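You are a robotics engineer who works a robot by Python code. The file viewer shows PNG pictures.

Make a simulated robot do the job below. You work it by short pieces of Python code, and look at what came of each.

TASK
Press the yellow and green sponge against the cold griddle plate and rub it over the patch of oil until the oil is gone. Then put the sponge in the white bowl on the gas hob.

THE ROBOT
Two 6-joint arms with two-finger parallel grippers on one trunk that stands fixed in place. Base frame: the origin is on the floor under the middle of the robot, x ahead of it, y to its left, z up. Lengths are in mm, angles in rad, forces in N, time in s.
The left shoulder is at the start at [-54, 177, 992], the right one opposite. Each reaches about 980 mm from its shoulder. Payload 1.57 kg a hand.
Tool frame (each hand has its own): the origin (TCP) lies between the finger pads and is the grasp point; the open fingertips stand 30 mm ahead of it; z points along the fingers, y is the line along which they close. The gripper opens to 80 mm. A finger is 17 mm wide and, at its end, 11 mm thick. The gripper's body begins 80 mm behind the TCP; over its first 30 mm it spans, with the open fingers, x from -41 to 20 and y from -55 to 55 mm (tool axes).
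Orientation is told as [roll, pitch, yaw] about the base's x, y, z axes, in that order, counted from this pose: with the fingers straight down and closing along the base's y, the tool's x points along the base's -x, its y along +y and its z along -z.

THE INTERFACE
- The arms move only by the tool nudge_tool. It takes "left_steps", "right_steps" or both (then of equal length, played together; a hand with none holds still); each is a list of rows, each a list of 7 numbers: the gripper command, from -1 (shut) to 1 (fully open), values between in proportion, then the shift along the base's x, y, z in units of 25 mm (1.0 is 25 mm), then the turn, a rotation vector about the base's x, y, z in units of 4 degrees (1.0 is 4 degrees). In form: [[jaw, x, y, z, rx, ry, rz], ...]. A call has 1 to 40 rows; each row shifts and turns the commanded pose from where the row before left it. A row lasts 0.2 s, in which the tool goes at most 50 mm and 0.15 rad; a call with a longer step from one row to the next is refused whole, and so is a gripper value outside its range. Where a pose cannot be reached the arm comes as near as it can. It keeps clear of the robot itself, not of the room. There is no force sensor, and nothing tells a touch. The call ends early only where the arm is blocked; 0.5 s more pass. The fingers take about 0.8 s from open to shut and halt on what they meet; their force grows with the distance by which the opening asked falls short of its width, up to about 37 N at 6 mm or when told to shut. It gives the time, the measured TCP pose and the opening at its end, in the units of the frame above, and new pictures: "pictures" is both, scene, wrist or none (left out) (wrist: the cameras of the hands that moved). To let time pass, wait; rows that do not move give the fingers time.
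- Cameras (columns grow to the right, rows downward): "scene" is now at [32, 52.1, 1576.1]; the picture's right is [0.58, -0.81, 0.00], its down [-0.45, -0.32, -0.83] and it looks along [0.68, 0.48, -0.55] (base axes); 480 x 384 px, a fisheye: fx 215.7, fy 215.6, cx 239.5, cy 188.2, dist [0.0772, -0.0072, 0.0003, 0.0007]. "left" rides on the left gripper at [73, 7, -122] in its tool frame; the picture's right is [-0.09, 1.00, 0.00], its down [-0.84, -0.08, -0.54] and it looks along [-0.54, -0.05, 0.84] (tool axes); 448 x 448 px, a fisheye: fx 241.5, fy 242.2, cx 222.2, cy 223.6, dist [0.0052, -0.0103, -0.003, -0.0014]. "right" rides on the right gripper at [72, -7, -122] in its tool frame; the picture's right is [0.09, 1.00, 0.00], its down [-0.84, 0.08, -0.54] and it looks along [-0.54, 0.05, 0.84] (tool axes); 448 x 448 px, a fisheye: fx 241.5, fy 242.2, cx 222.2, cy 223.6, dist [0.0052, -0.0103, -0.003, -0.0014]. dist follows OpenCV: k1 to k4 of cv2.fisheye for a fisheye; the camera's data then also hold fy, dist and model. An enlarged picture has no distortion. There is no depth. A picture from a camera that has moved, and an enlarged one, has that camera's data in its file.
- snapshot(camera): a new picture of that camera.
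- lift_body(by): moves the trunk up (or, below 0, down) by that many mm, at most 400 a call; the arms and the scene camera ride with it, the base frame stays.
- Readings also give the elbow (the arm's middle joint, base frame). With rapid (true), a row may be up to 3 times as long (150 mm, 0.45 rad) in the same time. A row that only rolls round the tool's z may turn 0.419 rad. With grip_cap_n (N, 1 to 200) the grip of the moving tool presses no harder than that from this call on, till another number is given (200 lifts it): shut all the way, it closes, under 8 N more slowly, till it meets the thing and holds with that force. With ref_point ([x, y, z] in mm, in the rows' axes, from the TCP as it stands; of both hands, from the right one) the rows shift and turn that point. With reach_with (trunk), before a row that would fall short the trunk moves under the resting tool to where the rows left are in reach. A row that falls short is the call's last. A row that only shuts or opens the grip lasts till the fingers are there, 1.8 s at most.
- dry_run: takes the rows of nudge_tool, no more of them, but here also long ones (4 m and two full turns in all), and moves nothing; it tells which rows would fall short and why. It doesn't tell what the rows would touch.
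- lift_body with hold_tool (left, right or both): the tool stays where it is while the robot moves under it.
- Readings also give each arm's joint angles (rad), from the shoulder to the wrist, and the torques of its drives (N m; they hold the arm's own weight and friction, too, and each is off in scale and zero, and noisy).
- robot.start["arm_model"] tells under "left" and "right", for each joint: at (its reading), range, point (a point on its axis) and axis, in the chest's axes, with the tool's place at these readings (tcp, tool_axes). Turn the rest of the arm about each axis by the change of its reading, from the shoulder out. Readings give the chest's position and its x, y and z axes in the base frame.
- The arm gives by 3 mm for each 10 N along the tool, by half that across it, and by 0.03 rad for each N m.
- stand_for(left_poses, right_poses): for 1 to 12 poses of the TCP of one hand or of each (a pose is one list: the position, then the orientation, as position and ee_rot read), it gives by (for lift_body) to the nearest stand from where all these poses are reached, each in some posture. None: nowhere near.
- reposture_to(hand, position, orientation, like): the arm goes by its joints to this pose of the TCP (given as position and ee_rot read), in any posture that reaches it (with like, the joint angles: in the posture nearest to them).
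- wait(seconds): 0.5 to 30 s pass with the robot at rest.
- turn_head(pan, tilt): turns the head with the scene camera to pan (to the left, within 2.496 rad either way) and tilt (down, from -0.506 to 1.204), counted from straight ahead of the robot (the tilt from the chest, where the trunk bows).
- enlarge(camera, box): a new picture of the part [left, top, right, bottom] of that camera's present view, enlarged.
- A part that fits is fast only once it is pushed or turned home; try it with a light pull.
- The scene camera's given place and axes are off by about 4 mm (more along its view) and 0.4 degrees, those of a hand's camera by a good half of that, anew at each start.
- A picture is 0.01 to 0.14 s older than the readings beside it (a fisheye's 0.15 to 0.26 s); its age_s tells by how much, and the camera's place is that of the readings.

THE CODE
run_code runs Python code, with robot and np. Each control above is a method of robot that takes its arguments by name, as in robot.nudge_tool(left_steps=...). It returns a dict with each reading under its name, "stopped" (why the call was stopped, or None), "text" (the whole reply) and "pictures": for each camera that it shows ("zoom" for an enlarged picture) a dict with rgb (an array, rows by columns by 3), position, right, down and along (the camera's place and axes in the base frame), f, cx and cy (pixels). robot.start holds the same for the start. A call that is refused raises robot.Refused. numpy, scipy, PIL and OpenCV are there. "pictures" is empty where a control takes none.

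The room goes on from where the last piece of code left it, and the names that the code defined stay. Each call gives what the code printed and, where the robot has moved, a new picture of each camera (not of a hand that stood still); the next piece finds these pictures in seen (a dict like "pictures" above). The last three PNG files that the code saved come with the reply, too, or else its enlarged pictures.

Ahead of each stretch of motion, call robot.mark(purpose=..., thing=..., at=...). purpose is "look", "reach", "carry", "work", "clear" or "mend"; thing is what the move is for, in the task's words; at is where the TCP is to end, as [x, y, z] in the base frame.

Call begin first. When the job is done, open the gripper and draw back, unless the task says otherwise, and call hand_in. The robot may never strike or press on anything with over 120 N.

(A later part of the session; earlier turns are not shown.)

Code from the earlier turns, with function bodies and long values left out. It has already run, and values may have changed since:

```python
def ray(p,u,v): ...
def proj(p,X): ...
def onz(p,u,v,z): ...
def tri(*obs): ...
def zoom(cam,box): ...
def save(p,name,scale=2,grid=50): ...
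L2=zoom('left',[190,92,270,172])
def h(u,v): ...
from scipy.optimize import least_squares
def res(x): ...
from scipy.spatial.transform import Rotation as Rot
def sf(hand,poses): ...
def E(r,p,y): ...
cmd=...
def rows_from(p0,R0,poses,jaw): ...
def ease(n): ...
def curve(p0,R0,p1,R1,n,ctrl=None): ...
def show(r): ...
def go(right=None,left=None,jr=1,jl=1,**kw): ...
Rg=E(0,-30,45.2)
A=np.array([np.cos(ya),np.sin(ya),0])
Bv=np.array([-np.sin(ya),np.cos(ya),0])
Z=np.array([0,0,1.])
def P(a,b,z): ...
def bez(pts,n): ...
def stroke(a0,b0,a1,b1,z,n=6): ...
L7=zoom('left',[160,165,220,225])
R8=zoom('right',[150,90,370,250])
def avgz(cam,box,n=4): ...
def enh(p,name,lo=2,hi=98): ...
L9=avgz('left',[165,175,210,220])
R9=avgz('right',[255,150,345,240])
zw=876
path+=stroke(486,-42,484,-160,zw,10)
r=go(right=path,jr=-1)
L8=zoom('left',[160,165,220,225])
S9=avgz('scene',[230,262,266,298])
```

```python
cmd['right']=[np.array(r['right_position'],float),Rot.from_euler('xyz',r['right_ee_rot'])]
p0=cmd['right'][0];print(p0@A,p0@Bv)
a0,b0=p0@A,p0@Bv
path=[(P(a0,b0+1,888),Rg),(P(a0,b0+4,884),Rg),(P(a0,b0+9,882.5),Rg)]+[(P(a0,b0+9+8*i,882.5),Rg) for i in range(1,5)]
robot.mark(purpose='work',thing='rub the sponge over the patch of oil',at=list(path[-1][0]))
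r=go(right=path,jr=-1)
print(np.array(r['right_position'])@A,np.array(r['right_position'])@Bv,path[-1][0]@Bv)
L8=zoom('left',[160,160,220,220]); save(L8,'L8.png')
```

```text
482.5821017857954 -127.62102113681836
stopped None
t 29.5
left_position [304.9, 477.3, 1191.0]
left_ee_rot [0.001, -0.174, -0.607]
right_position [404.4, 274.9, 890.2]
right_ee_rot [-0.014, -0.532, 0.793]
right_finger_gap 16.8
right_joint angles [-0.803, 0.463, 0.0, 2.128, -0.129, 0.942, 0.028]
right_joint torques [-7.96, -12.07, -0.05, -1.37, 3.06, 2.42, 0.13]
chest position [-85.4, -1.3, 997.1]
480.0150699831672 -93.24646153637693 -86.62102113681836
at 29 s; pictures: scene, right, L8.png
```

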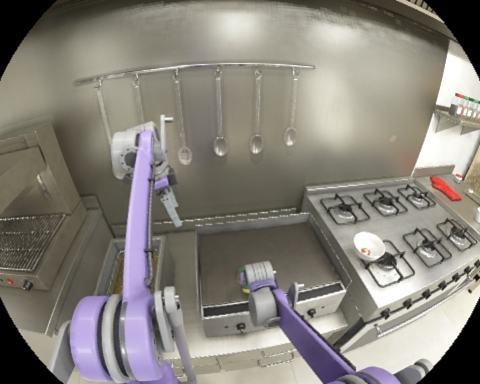

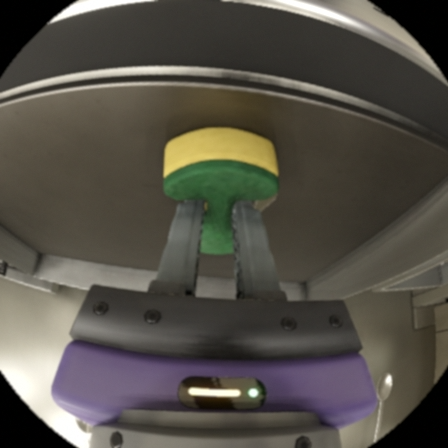

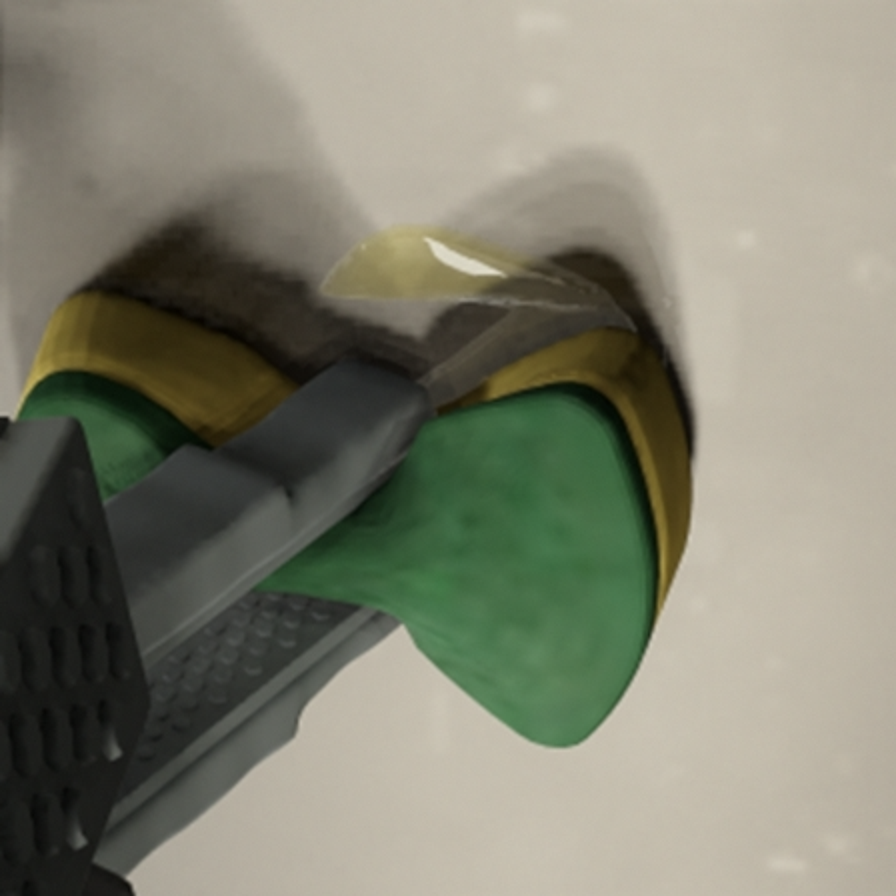

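```python
b1=cmd['right'][0]@Bv; zw=882.5
path=[(P(a0+min(i,4)*1.0,b1+10*i,zw),Rg) for i in range(1,6)]
b2=b1+50
path+=[(P(a0+9,b2+2,zw),Rg),(P(a0+14,b2-3,zw),Rg)]+[(P(a0+15,b2-3-11*i,zw),Rg) for i in range(1,11)]
robot.mark(purpose='work',thing='rub the sponge over the patch of oil',at=list(path[-1][0]))
r=go(right=path,jr=-1)
print(np.array(r['right_position'])@A,np.array(r['right_position'])@Bv,path[-1][0]@Bv)
L8=zoom('left',[155,150,230,225]); save(L8,'L8.png')
S9=avgz('scene',[226,258,270,302]);enh(S9,'S9.png',2,85)
```

```text
stopped None
t 33.3
left_position [302.2, 478.6, 1191.9]
left_ee_rot [0.0, -0.175, -0.607]
right_position [451.2, 249.3, 889.8]
right_ee_rot [0.008, -0.532, 0.791]
right_finger_gap 16.9
right_joint angles [-0.696, 0.496, 0.0, 2.084, -0.023, 0.935, -0.119]
right_joint torques [7.8, -15.24, -0.11, -1.93, -2.45, 2.04, 0.04]
chest position [-86.0, -1.4, 997.4]
494.8269401541286 -144.49300778135415 -149.62102113681829
at 33 s; pictures: scene, right, L8.png, S9.png
```

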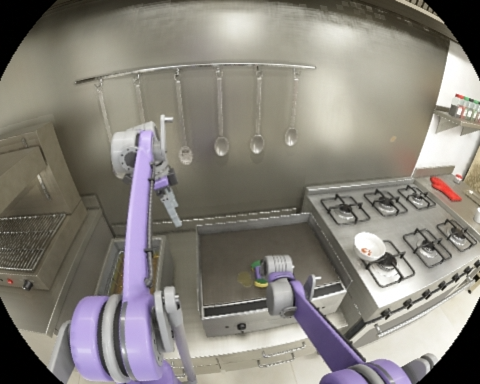

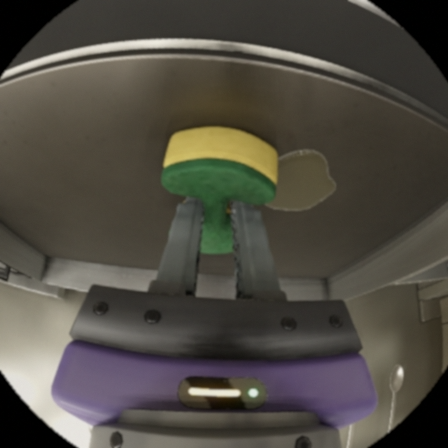

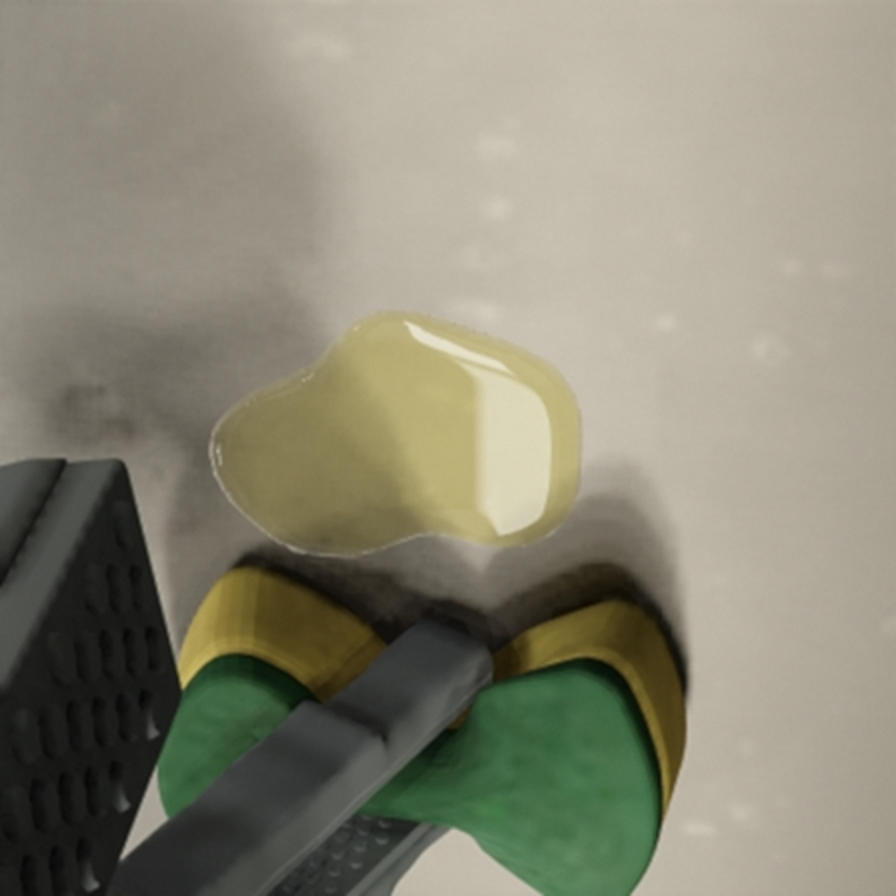

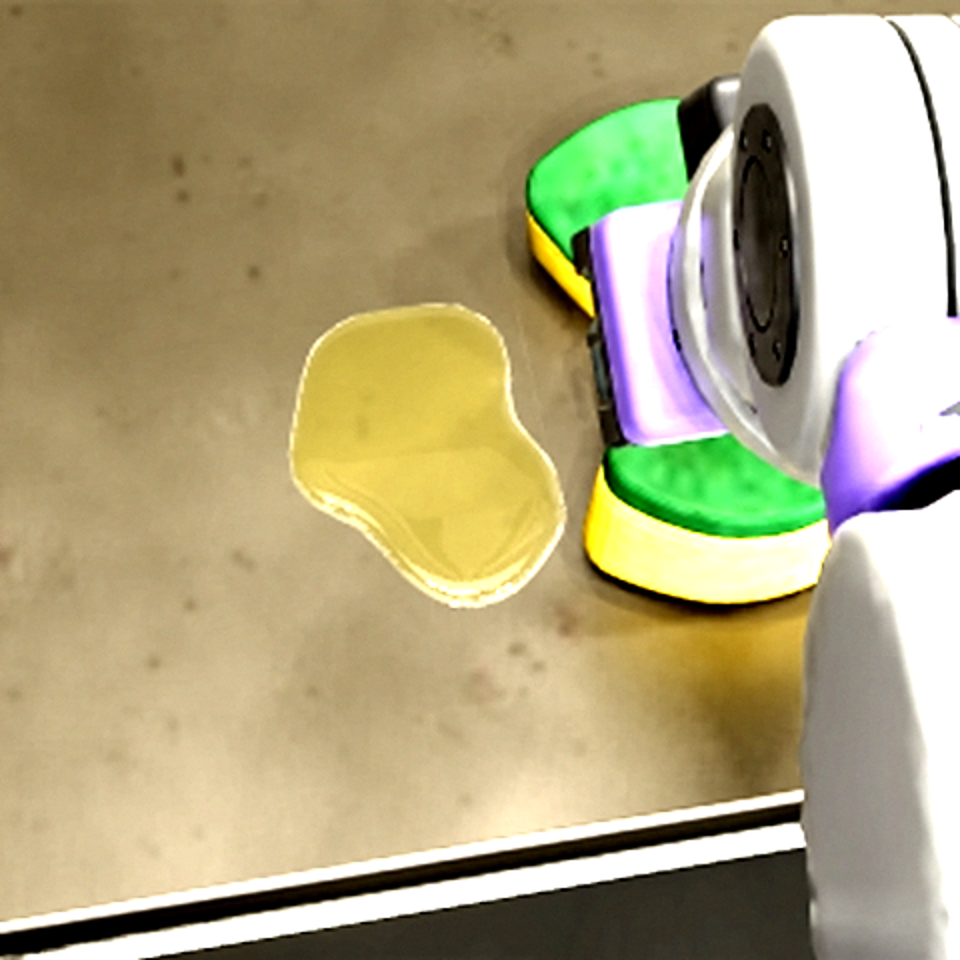

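```python
def seg(a0,b0,a1,b1,z,n):
    return [(P(a0+(a1-a0)*s,b0+(b1-b0)*s,z),Rg) for s in ease(n)]
zw=885.5
pc=cmd['right'][0]
wp=[(pc@A,pc@Bv),(466,-108),(560,-102),(466,-90),(560,-82),(466,-70),(580,-62)]
path=[]
for (q0,q1),n in zip(zip(wp[:-1],wp[1:]),[4,6,6,6,6,7]): path+=seg(*q0,*q1,zw,n)
robot.mark(purpose='work',thing='rub the sponge over the patch of oil',at=list(path[-1][0]))
r=go(right=path,jr=-1)
print(np.array(r['right_position'])@A,np.array(r['right_position'])@Bv)
L8=zoom('left',[155,140,255,240]); save(L8,'L8.png')
R8=zoom('right',[130,10,310,190]); save(R8,'R8.png')
```

```text
stopped stopped in row 8 (right hand): the arm was blocked; the commanded pose is now the measured one
t 35.1
left_position [302.6, 479.8, 1190.4]
left_ee_rot [0.0, -0.174, -0.607]
right_position [416.7, 264.4, 892.1]
right_ee_rot [-0.003, -0.52, 0.794]
right_finger_gap 17.5
right_joint angles [-0.77, 0.461, 0.0, 2.108, -0.093, 0.949, -0.021]
right_joint torques [-1.87, -18.04, -0.61, -7.19, 0.2, 0.0, 0.04]
chest position [-84.3, -0.7, 996.3]
481.231578032086 -109.37284080039392
at 35 s; pictures: scene, right, L8.png, R8.png
```

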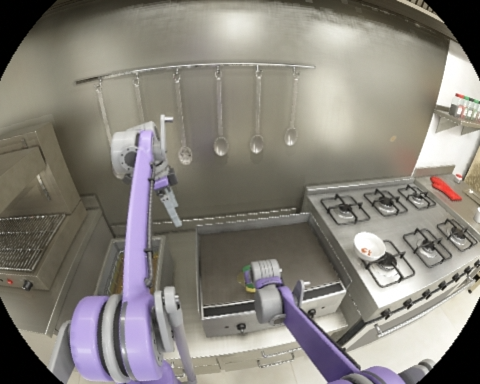

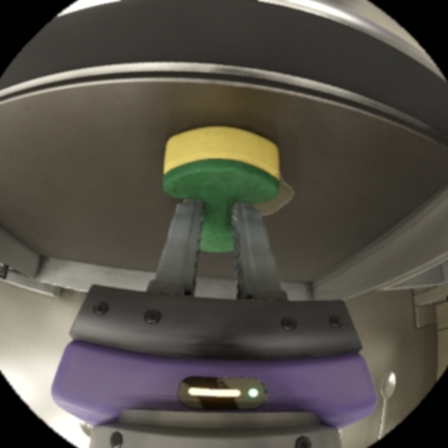

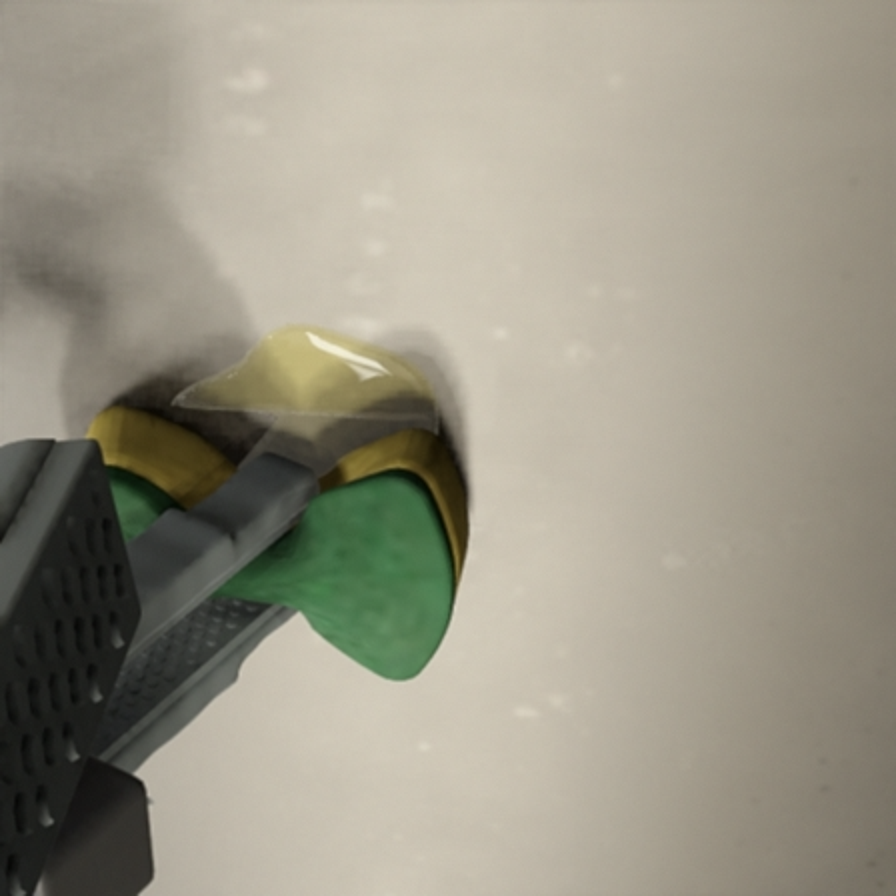

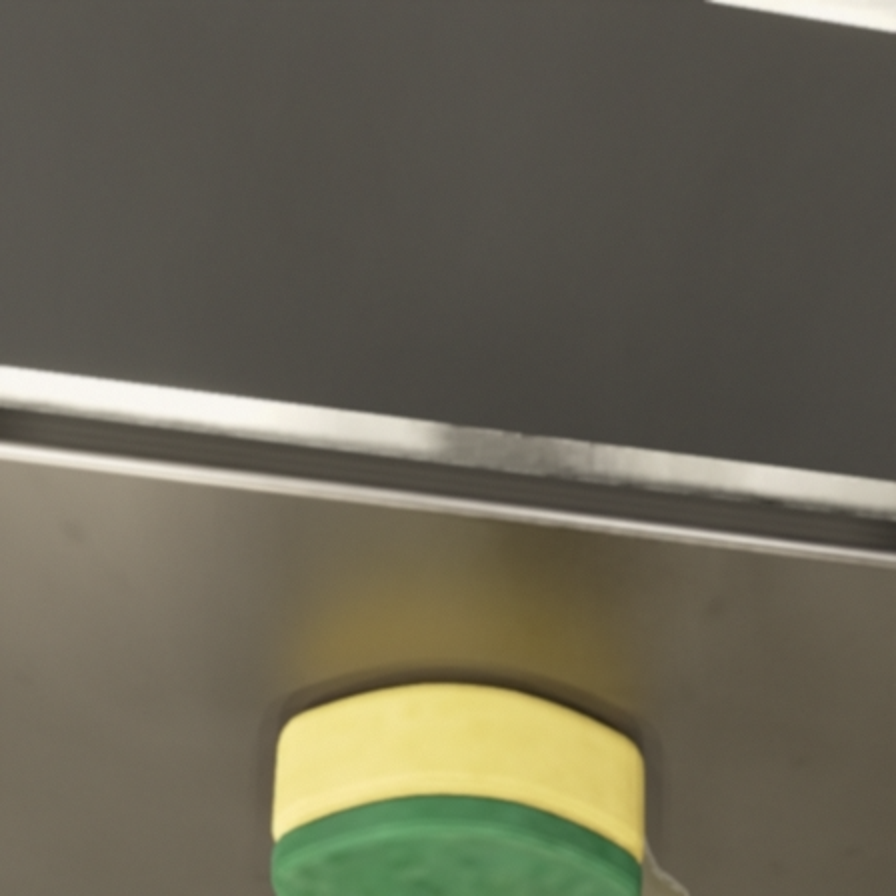

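```python
cmd['right']=[np.array(r['right_position'],float),Rot.from_euler('xyz',r['right_ee_rot'])]
pc=cmd['right'][0]
zw=888.5
wp=[(pc@A,pc@Bv),(462,-38),(461,-128),(462,-38),(470,-128),(510,-38),(514,-128),(514,-38),(512,-160)]
path=[]
for (q0,q1),n in zip(zip(wp[:-1],wp[1:]),[5,5,5,5,5,5,5,5]): path+=seg(*q0,*q1,zw,n)
robot.mark(purpose='work',thing='rub the sponge over the patch of oil',at=list(path[-1][0]))
r=go(right=path,jr=-1)
print(np.array(r['right_position'])@A,np.array(r['right_position'])@Bv)
L8=zoom('left',[155,140,255,240]); save(L8,'L8.png')
S9=avgz('scene',[226,258,270,302]);enh(S9,'S9.png',2,85)
```

```text
stopped stopped in row 24 (right hand): the arm was blocked; the commanded pose is now the measured one
t 40.4
left_position [302.5, 479.9, 1190.3]
left_ee_rot [0.0, -0.174, -0.607]
right_position [403.5, 288.5, 891.5]
right_ee_rot [-0.01, -0.511, 0.793]
right_finger_gap 17.5
right_joint angles [-0.82, 0.483, 0.0, 2.1, -0.136, 0.962, 0.047]
right_joint torques [-2.68, -19.87, -0.21, -7.56, 0.39, 0.25, 0.18]
chest position [-84.4, -0.8, 996.5]
489.03106121109676 -83.02482261798917
at 40 s; pictures: scene, right, L8.png, S9.png
```

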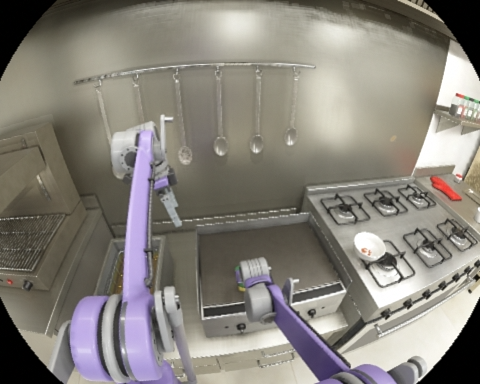

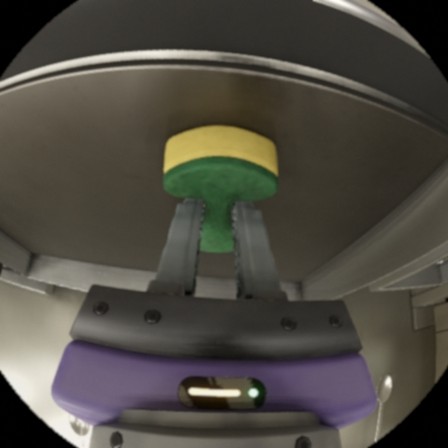

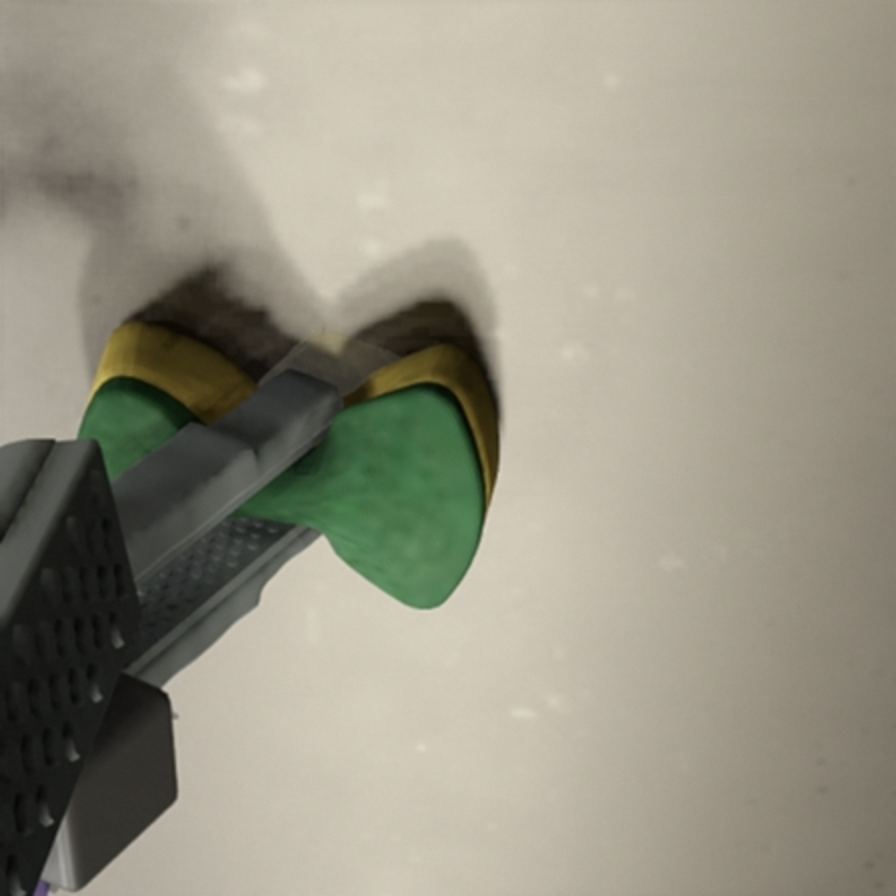

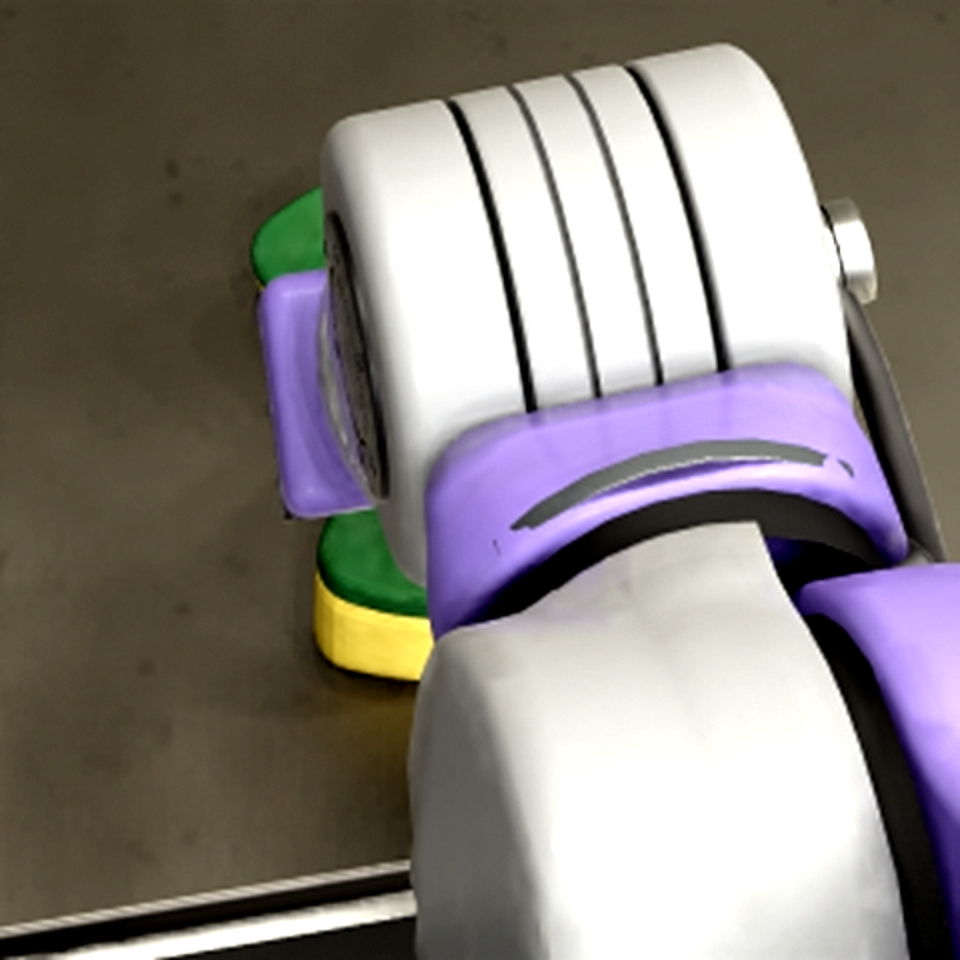

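```python
from scipy.spatial import cKDTree
from scipy.interpolate import splprep,splev
coreL2=[(330,372),(400,372),(470,380),(540,366),(575,375),(612,430),(646,510),(640,565),(590,635),(550,668),(515,675),(480,660),(440,612),(410,596),(350,586),(308,552),(288,490),(293,420)]
tck,_=splprep(np.array(coreL2+coreL2[:1]).T,s=0,per=1)
C=np.array([onz(L2,*h(u,v),856) for u,v in zip(*splev(np.linspace(0,1,600),tck))]);tr=cKDTree(C[:,:2])
cR9=[(225,255),(320,210),(440,184),(520,187),(590,215),(635,280),(645,350),(660,395),(712,445),(714,492),(670,537),(560,602),(450,660),(350,676),(220,666),(120,652),(68,600)]
cR6=[(130,472),(210,432),(290,413),(340,420),(378,452),(388,500),(395,530),(421,562),(408,595),(340,640),(270,674),(200,682),(110,672),(75,640),(100,600),(113,575),(103,540)]
for nm,Pp,pts in (('R9',R9,cR9),):
    def rr(x):
        Q=np.array([onz(Pp,*h(*q),x[2])[:2]+x[:2] for q in pts]);return np.r_[tr.query(Q)[0],x[:2]*0.2]
    s=least_squares(rr,[0,0,857],diff_step=None,x_scale=1,method='trf',jac='3-point');print(nm,s.x,s.cost,Pp['position'])
    for z in (852,855,858,861,864):
        from scipy.optimize import minimize
        m=minimize(lambda x:(rr(np.r_[x,z])[:-2]**2).sum(),[0,0],method='Nelder-Mead',options={'initial_simplex':[[0,0],[3,0],[0,3]]});print(z,m.x,round(m.fun,1))
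Lz=avgz('left',[172,176,200,204]);enh(Lz,'Lz.png',1,90)
```

```text
R9 [ -5.18   5.4  859.15] 4.186223559158918 [362.3 146.9 957.8]
852 [-8.29 -5.21] 84.7
855 [-6.97 -0.74] 33.3
858 [-5.68  3.72] 8.6
861 [-4.44  8.21] 10.1
864 [-3.27 12.81] 37.0
at 40 s; pictures: Lz.png
```

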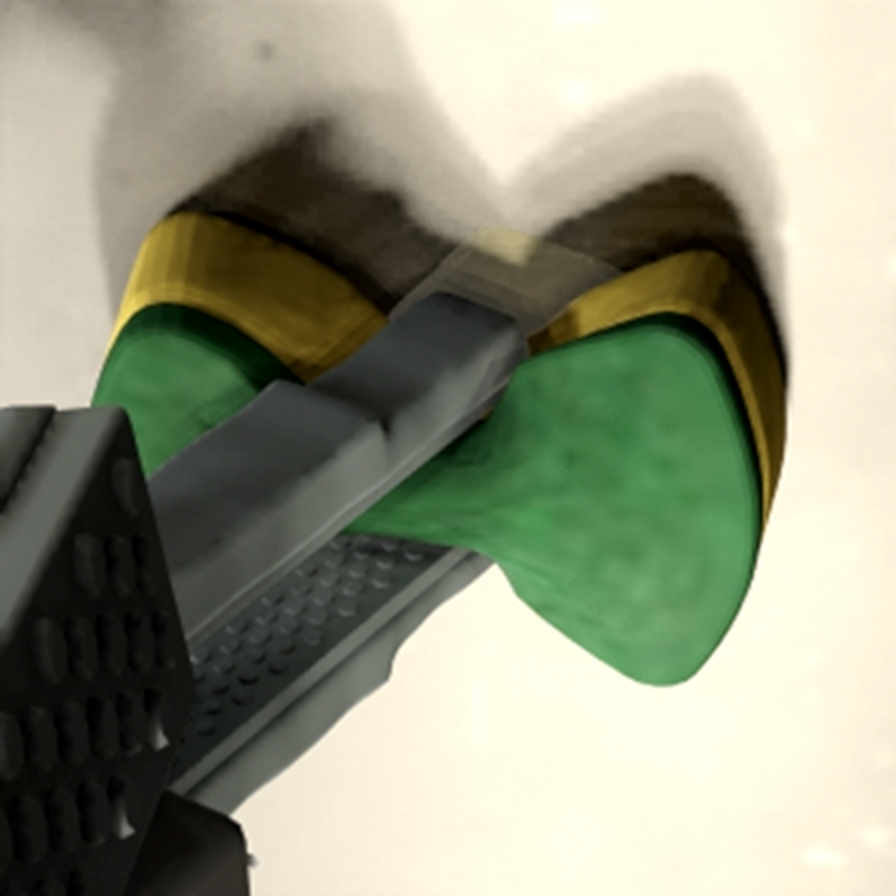

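```python
cmd['right']=[np.array(r['right_position'],float),Rot.from_euler('xyz',r['right_ee_rot'])]
pc=cmd['right'][0]
p1=pc+[0,0,3]; p2=P(pc@A-2,pc@Bv,904)
robot.mark(purpose='mend',thing='grip the sponge higher so that the fingertips clear the plate',at=list(p2))
r=go(right=[(p1,Rg),(p1,Rg),(p1,Rg),((p1+p2)/2,Rg),(p2,Rg)],jr=0.95)
L8=zoom('left',[160,160,220,220]); save(L8,'L8.png')
```

```text
stopped None
t 41.8
left_position [303.0, 480.1, 1190.1]
left_ee_rot [-0.002, -0.173, -0.607]
right_position [402.1, 288.9, 901.7]
right_ee_rot [0.0, -0.525, 0.788]
right_finger_gap 77.9
right_joint angles [-0.82, 0.461, 0.0, 2.082, -0.127, 0.946, 0.045]
right_joint torques [-2.13, -21.73, 0.15, -9.31, 0.08, -0.28, 0.12]
chest position [-84.0, -0.5, 996.5]
at 42 s; pictures: scene, right, L8.png
```

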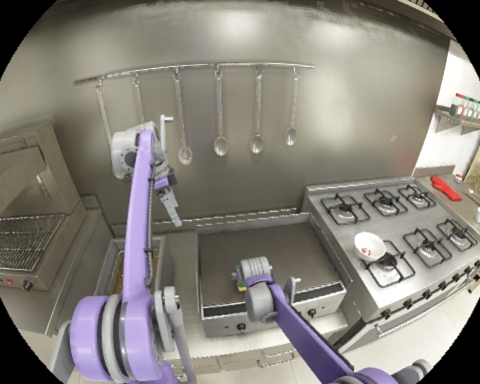

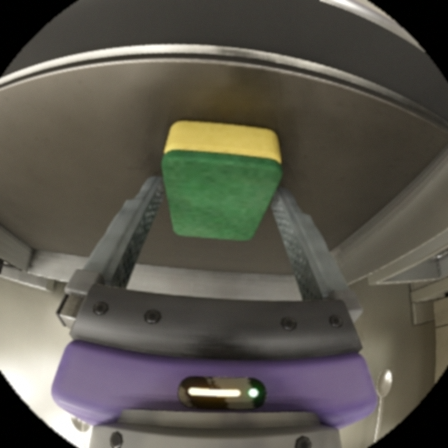

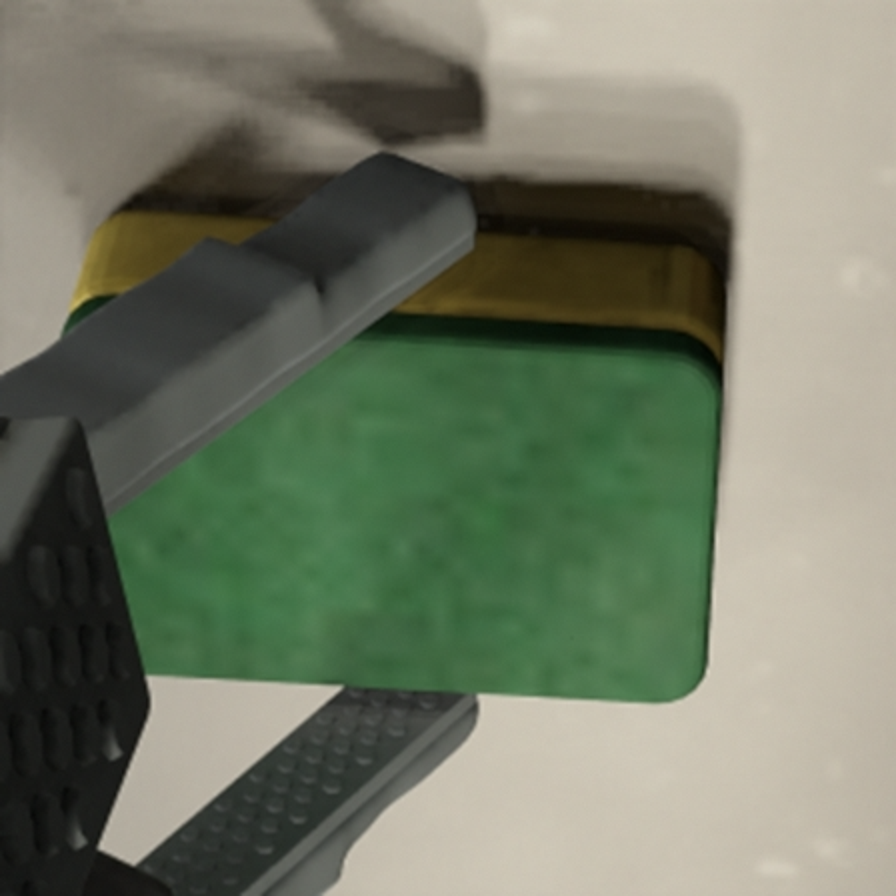

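```python
Ra=zoom('right',[150,105,300,255]); save(Ra,'Ra.png')
print(Ra['position'],r['right_position'])
```

```text
[322.2 196.8 971.8] [402.1, 288.9, 901.7]
at 42 s; pictures: Ra.png
```

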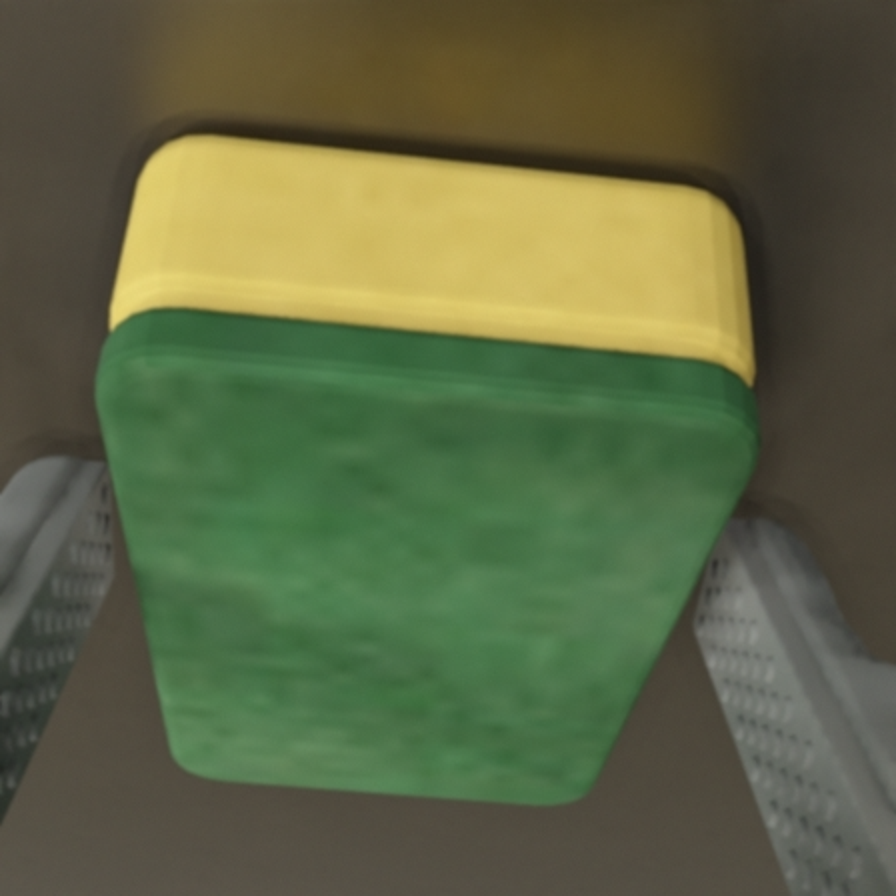

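```python
for zt in (886,888,890,892,894):
    e=np.array([onz(Ra,*h(*q),zt) for q in [(104,440),(170,745),(745,490),(598,780),(430,380),(390,794)]])
    print(zt,'width',(e[2:4]@Bv-e[:2]@Bv),'len',(e[5]-e[4])@A,'centre',(e[4]+e[5])@A/2,(e[:4]@Bv).mean())
tcp=np.array(r['right_position']);print('tcp',tcp@A,tcp@Bv)
for q,s in (((104,461),-1),((735,517),1),((693,628),1)):
    o,d=ray(Ra,*h(*q)); t=(tcp@Bv+s*39-o@Bv)/(d@Bv); X=o+t*d; print('tip',X@A,X[2])
for zz in (857,859,861): print('bottom edge',zz,onz(Ra,*h(440,160),zz)@A)
```

```text
886 width [68.7  68.67] len 101.87139389687913 centre 513.6981481975336 -85.87449666322667
888 width [67.09 67.07] len 99.49676933051835 centre 510.27107395984416 -85.96953587366968
890 width [65.49 65.47] len 97.12214476415748 centre 506.8439997221547 -86.06457508411269
892 width [63.89 63.87] len 94.7475201977967 centre 503.41692548446525 -86.1596142945557
894 width [62.29 62.27] len 92.37289563143584 centre 499.9898512467759 -86.2546535049987
tcp 488.32840161176233 -81.74956990285264
tip 481.3681357451897 885.0351191565869
tip 503.82559676988166 868.2881710736932
tip 526.0516465837829 872.4041456817273
bottom edge 857 461.120088044525
bottom edge 859 459.47473221449246
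bottom edge 861 457.8293763844599
at 42 s; pictures: none, as the robot has not moved
```

```python
cmd['right']=[np.array(r['right_position'],float),Rg]
p3=P(490.5,-83.5,905.3)
robot.mark(purpose='mend',thing='grip the sponge higher so that the fingertips clear the plate',at=list(p3))
r=go(right=[(p3,Rg),(p3,Rg)],jr=[0.95,-1])
L8=zoom('left',[160,160,220,220]); save(L8,'L8.png')
```

```text
stopped None
t 43.8
left_position [302.4, 479.7, 1190.2]
left_ee_rot [0.0, -0.173, -0.607]
right_position [404.9, 288.1, 908.7]
right_ee_rot [0.001, -0.536, 0.789]
right_finger_gap 8.8
right_joint angles [-0.817, 0.452, 0.0, 2.065, -0.124, 0.941, 0.042]
right_joint torques [-1.05, -18.32, -0.41, -5.89, 0.44, 1.07, 0.04]
chest position [-84.4, -0.9, 996.6]
at 44 s; pictures: scene, right, L8.png
```

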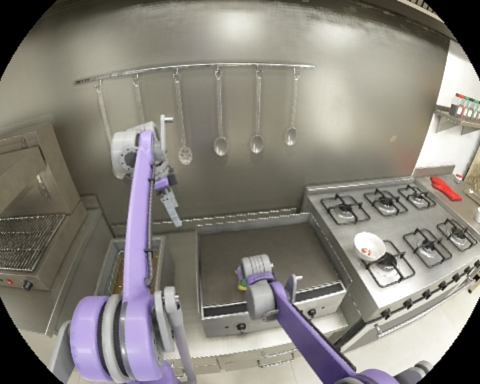

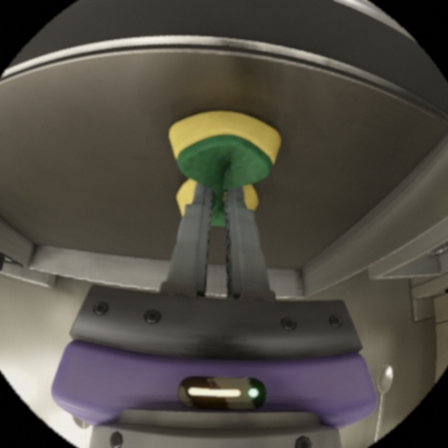

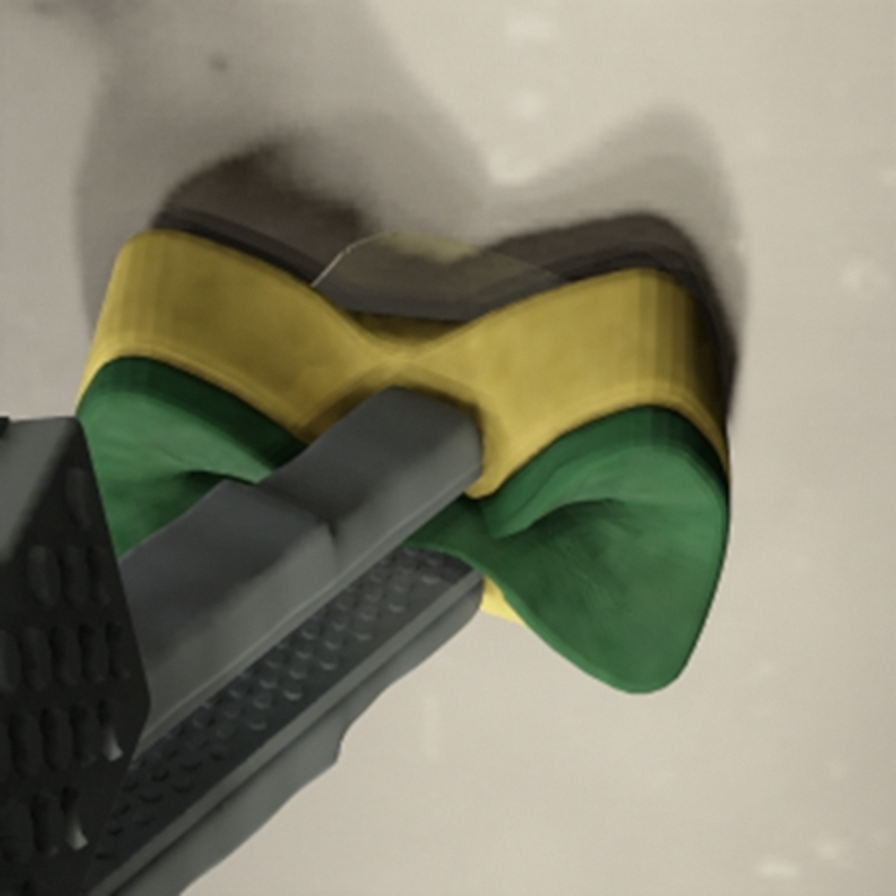

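```python
zw=897.5
path=[(P(490,-80,901),Rg)]+seg(490,-80,486,-42,zw,3)+seg(486,-42,480,-125,zw,5)+seg(480,-125,486,-42,zw,5)+seg(486,-42,488,-158,zw,6)
robot.mark(purpose='work',thing='rub the sponge over the patch of oil',at=list(path[-1][0]))
r=go(right=path,jr=-1)
print(np.array(r['right_position'])@A,np.array(r['right_position'])@Bv)
L8=zoom('left',[155,150,235,230]); save(L8,'L8.png')
S9=avgz('scene',[226,258,270,302]);enh(S9,'S9.png',2,85)
```

```text
stopped None
t 48.4
left_position [302.9, 478.7, 1190.8]
left_ee_rot [0.0, -0.175, -0.607]
right_position [451.6, 236.9, 905.3]
right_ee_rot [0.028, -0.535, 0.779]
right_finger_gap 7.7
right_joint angles [-0.675, 0.449, 0.0, 2.054, 0.009, 0.932, -0.143]
right_joint torques [5.05, -17.24, 0.1, -3.82, -2.2, 1.55, -0.15]
chest position [-86.3, 0.3, 996.9]
486.3101167050612 -153.51430027951736
at 48 s; pictures: scene, right, L8.png, S9.png
```

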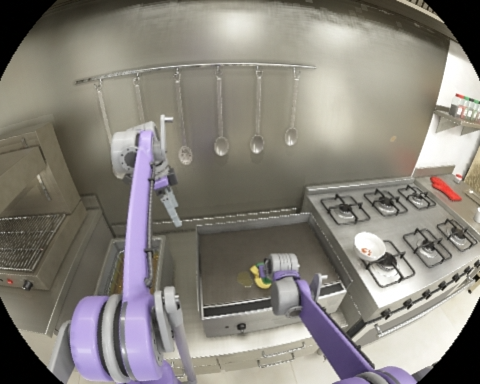

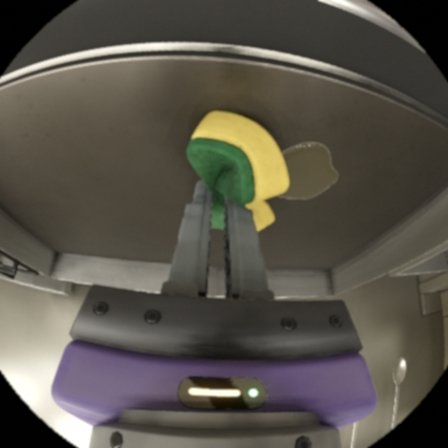

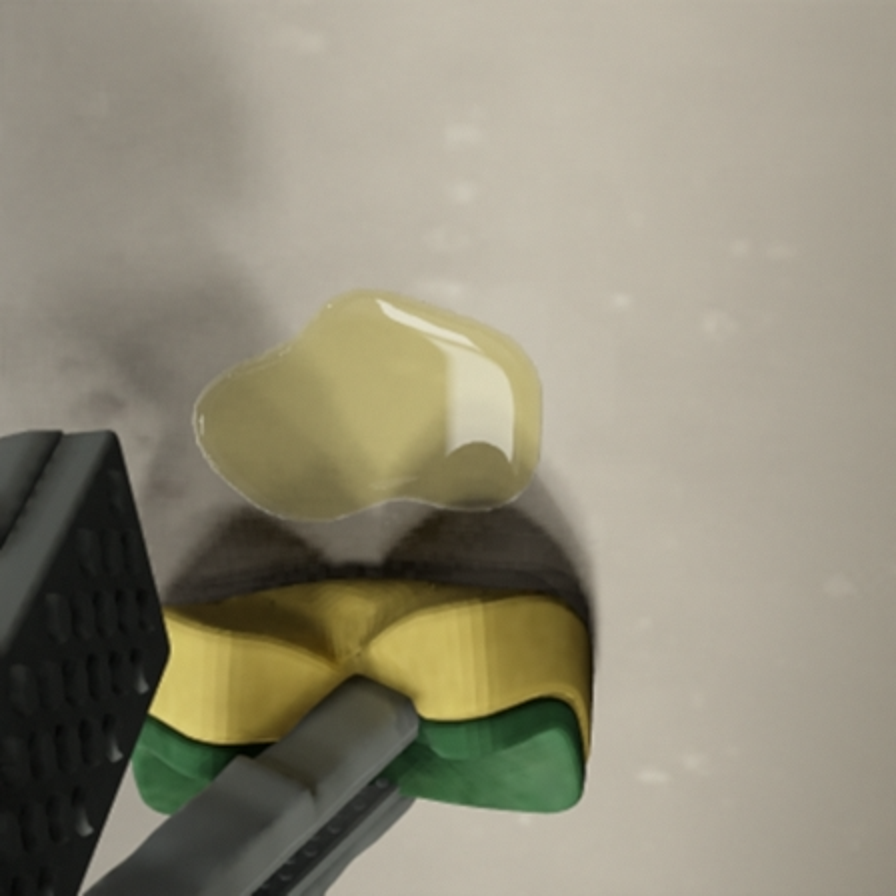

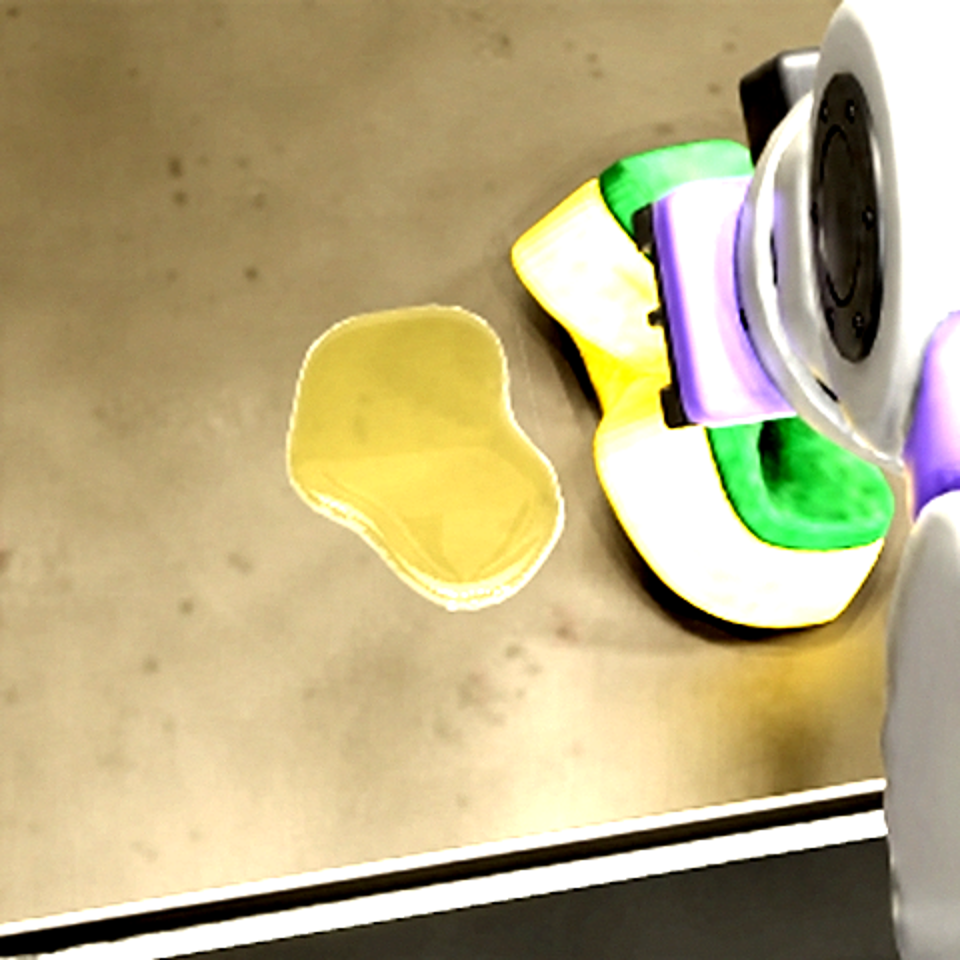

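```python
zw=892
path=seg(488,-158,468,-84,899,6)
path+=[(P(470,-86,895),Rg)]+seg(470,-86,535,-90,zw,6)+seg(535,-90,464,-94,zw,6)+seg(464,-94,535,-86,zw,6)+seg(535,-86,464,-90,zw,6)+seg(464,-90,580,-90,zw,9)
print(len(path))
robot.mark(purpose='work',thing='rub the sponge over the patch of oil',at=list(path[-1][0]))
r=go(right=path,jr=-1)
print(np.array(r['right_position'])@A,np.array(r['right_position'])@Bv)
L8=zoom('left',[155,140,255,240]); save(L8,'L8.png')
```

```text
40
stopped None
t 56.9
left_position [301.4, 477.2, 1192.6]
left_ee_rot [0.002, -0.173, -0.607]
right_position [467.6, 343.4, 907.6]
right_ee_rot [0.007, -0.525, 0.789]
right_finger_gap 7.7
right_joint angles [-0.803, 0.679, 0.0, 1.895, -0.106, 0.949, 0.021]
right_joint torques [-0.25, -12.1, -0.08, -0.5, 0.08, 1.52, 0.19]
chest position [-86.1, -3.1, 997.2]
573.1535475056181 -89.82388870297888
at 57 s; pictures: scene, right, L8.png
```

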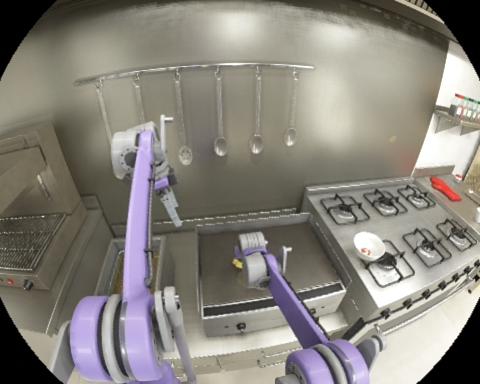

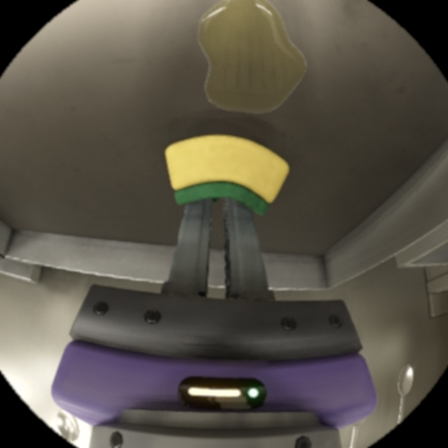

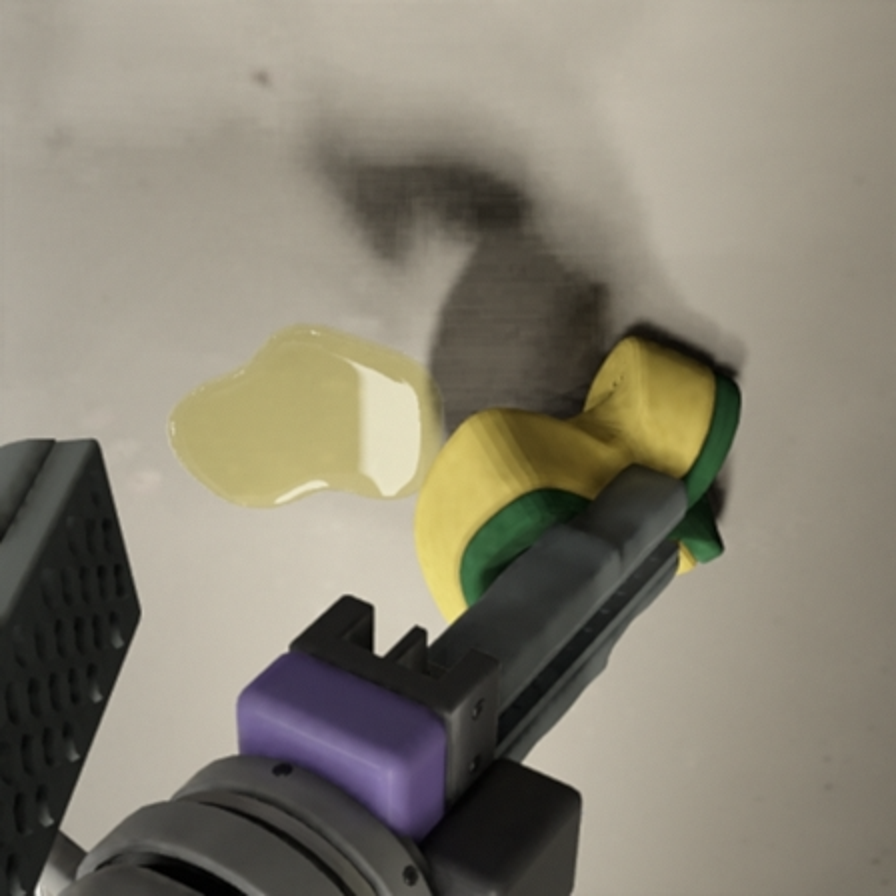

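```python
p1=P(570,-90,906); p2=P(560,-89,904)
robot.mark(purpose='mend',thing='let the tipped sponge lie flat and grip it anew',at=list(p2))
r=go(right=[(P(574,-90,900),Rg),(p1,Rg),(p1,Rg),(P(565,-89.5,905),Rg),(p2,Rg)],jr=[-1,-1,1,1,1])
Ra=zoom('right',[140,95,310,265]); save(Ra,'Ra.png')
```

```text
stopped None
t 59.6
left_position [305.1, 480.0, 1190.7]
left_ee_rot [-0.001, -0.172, -0.607]
right_position [458.4, 335.3, 904.7]
right_ee_rot [-0.002, -0.528, 0.789]
right_finger_gap 80.0
right_joint angles [-0.805, 0.634, 0.0, 1.937, -0.119, 0.944, 0.028]
right_joint torques [-1.94, -24.95, 0.03, -9.08, 0.19, -0.21, 0.08]
chest position [-83.9, -0.1, 997.6]
at 60 s; pictures: scene, right, Ra.png
```

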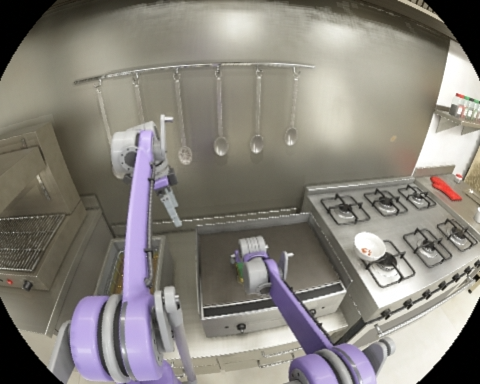

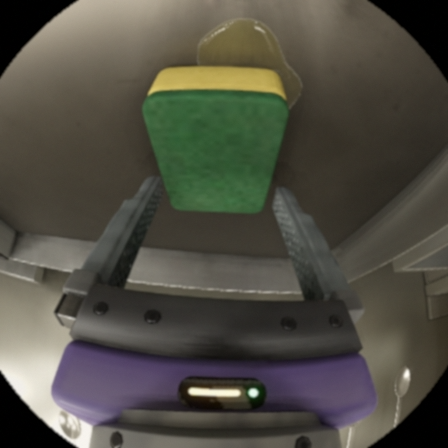

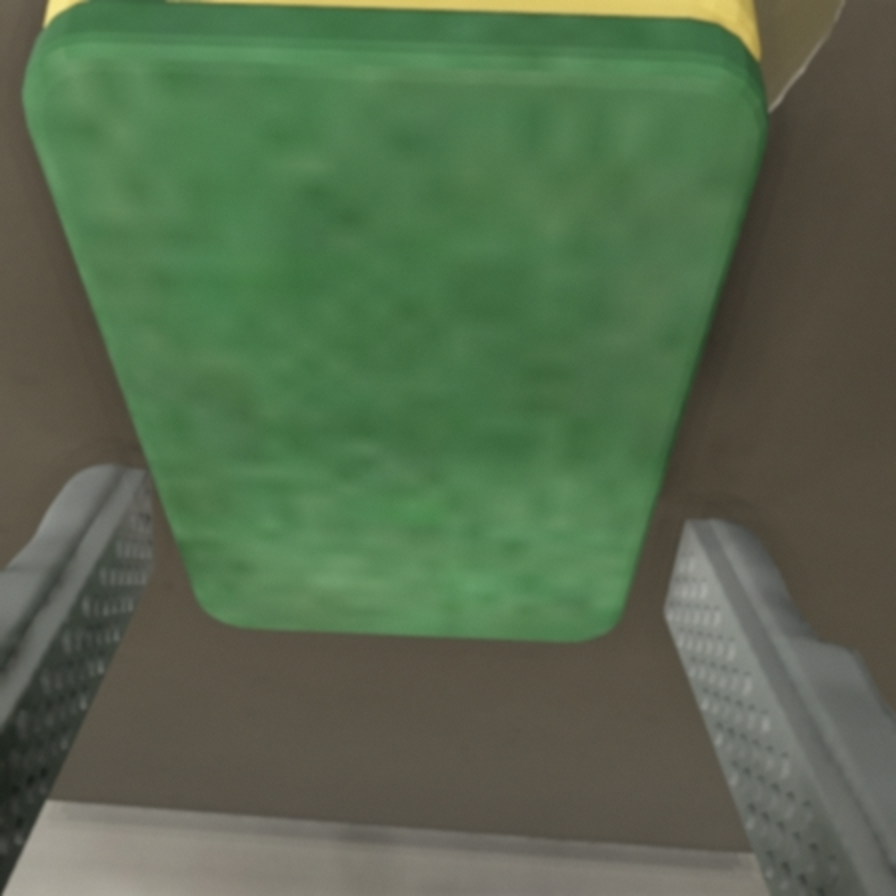

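```python
for zt in (888,890,892):
    e=np.array([onz(Ra,*h(*q),zt) for q in [(35,140),(192,580),(760,160),(628,590),(400,62),(410,636)]])
    print(zt,'width',(e[2:4]@Bv-e[:2]@Bv),'len',(e[5]-e[4])@A,'centre',(e[4]+e[5])@A/2,(e[:4]@Bv).mean(),'yaw',[np.degrees(np.arctan2(*(e[i+1]-e[i])[1::-1])).round(1) for i in (0,2)])
tcp=np.array(r['right_position']);print('tcp',tcp@A,tcp@Bv)
```

```text
888 width [62.91 62.55] len 92.72596745407935 centre 539.3864838732313 -96.21900471589453 yaw [np.float64(49.7), np.float64(49.5)]
890 width [61.42 61.07] len 90.53645228397117 centre 536.97077850938 -96.2304298836057 yaw [np.float64(49.7), np.float64(49.5)]
892 width [59.94 59.6 ] len 88.34693711386304 centre 534.5550731455287 -96.2418550513169 yaw [np.float64(49.7), np.float64(49.5)]
tcp 560.9233898080073 -89.00337502754796
at 60 s; pictures: none, as the robot has not moved
```

```python
Rb=zoom('right',[130,5,320,195]); save(Rb,'Rb.png')
Lb=zoom('left',[165,155,235,225]); save(Lb,'Lb.png')
print(Rb['position'])
```

```text
[376.6 242.  972.7]
at 60 s; pictures: Rb.png, Lb.png
```

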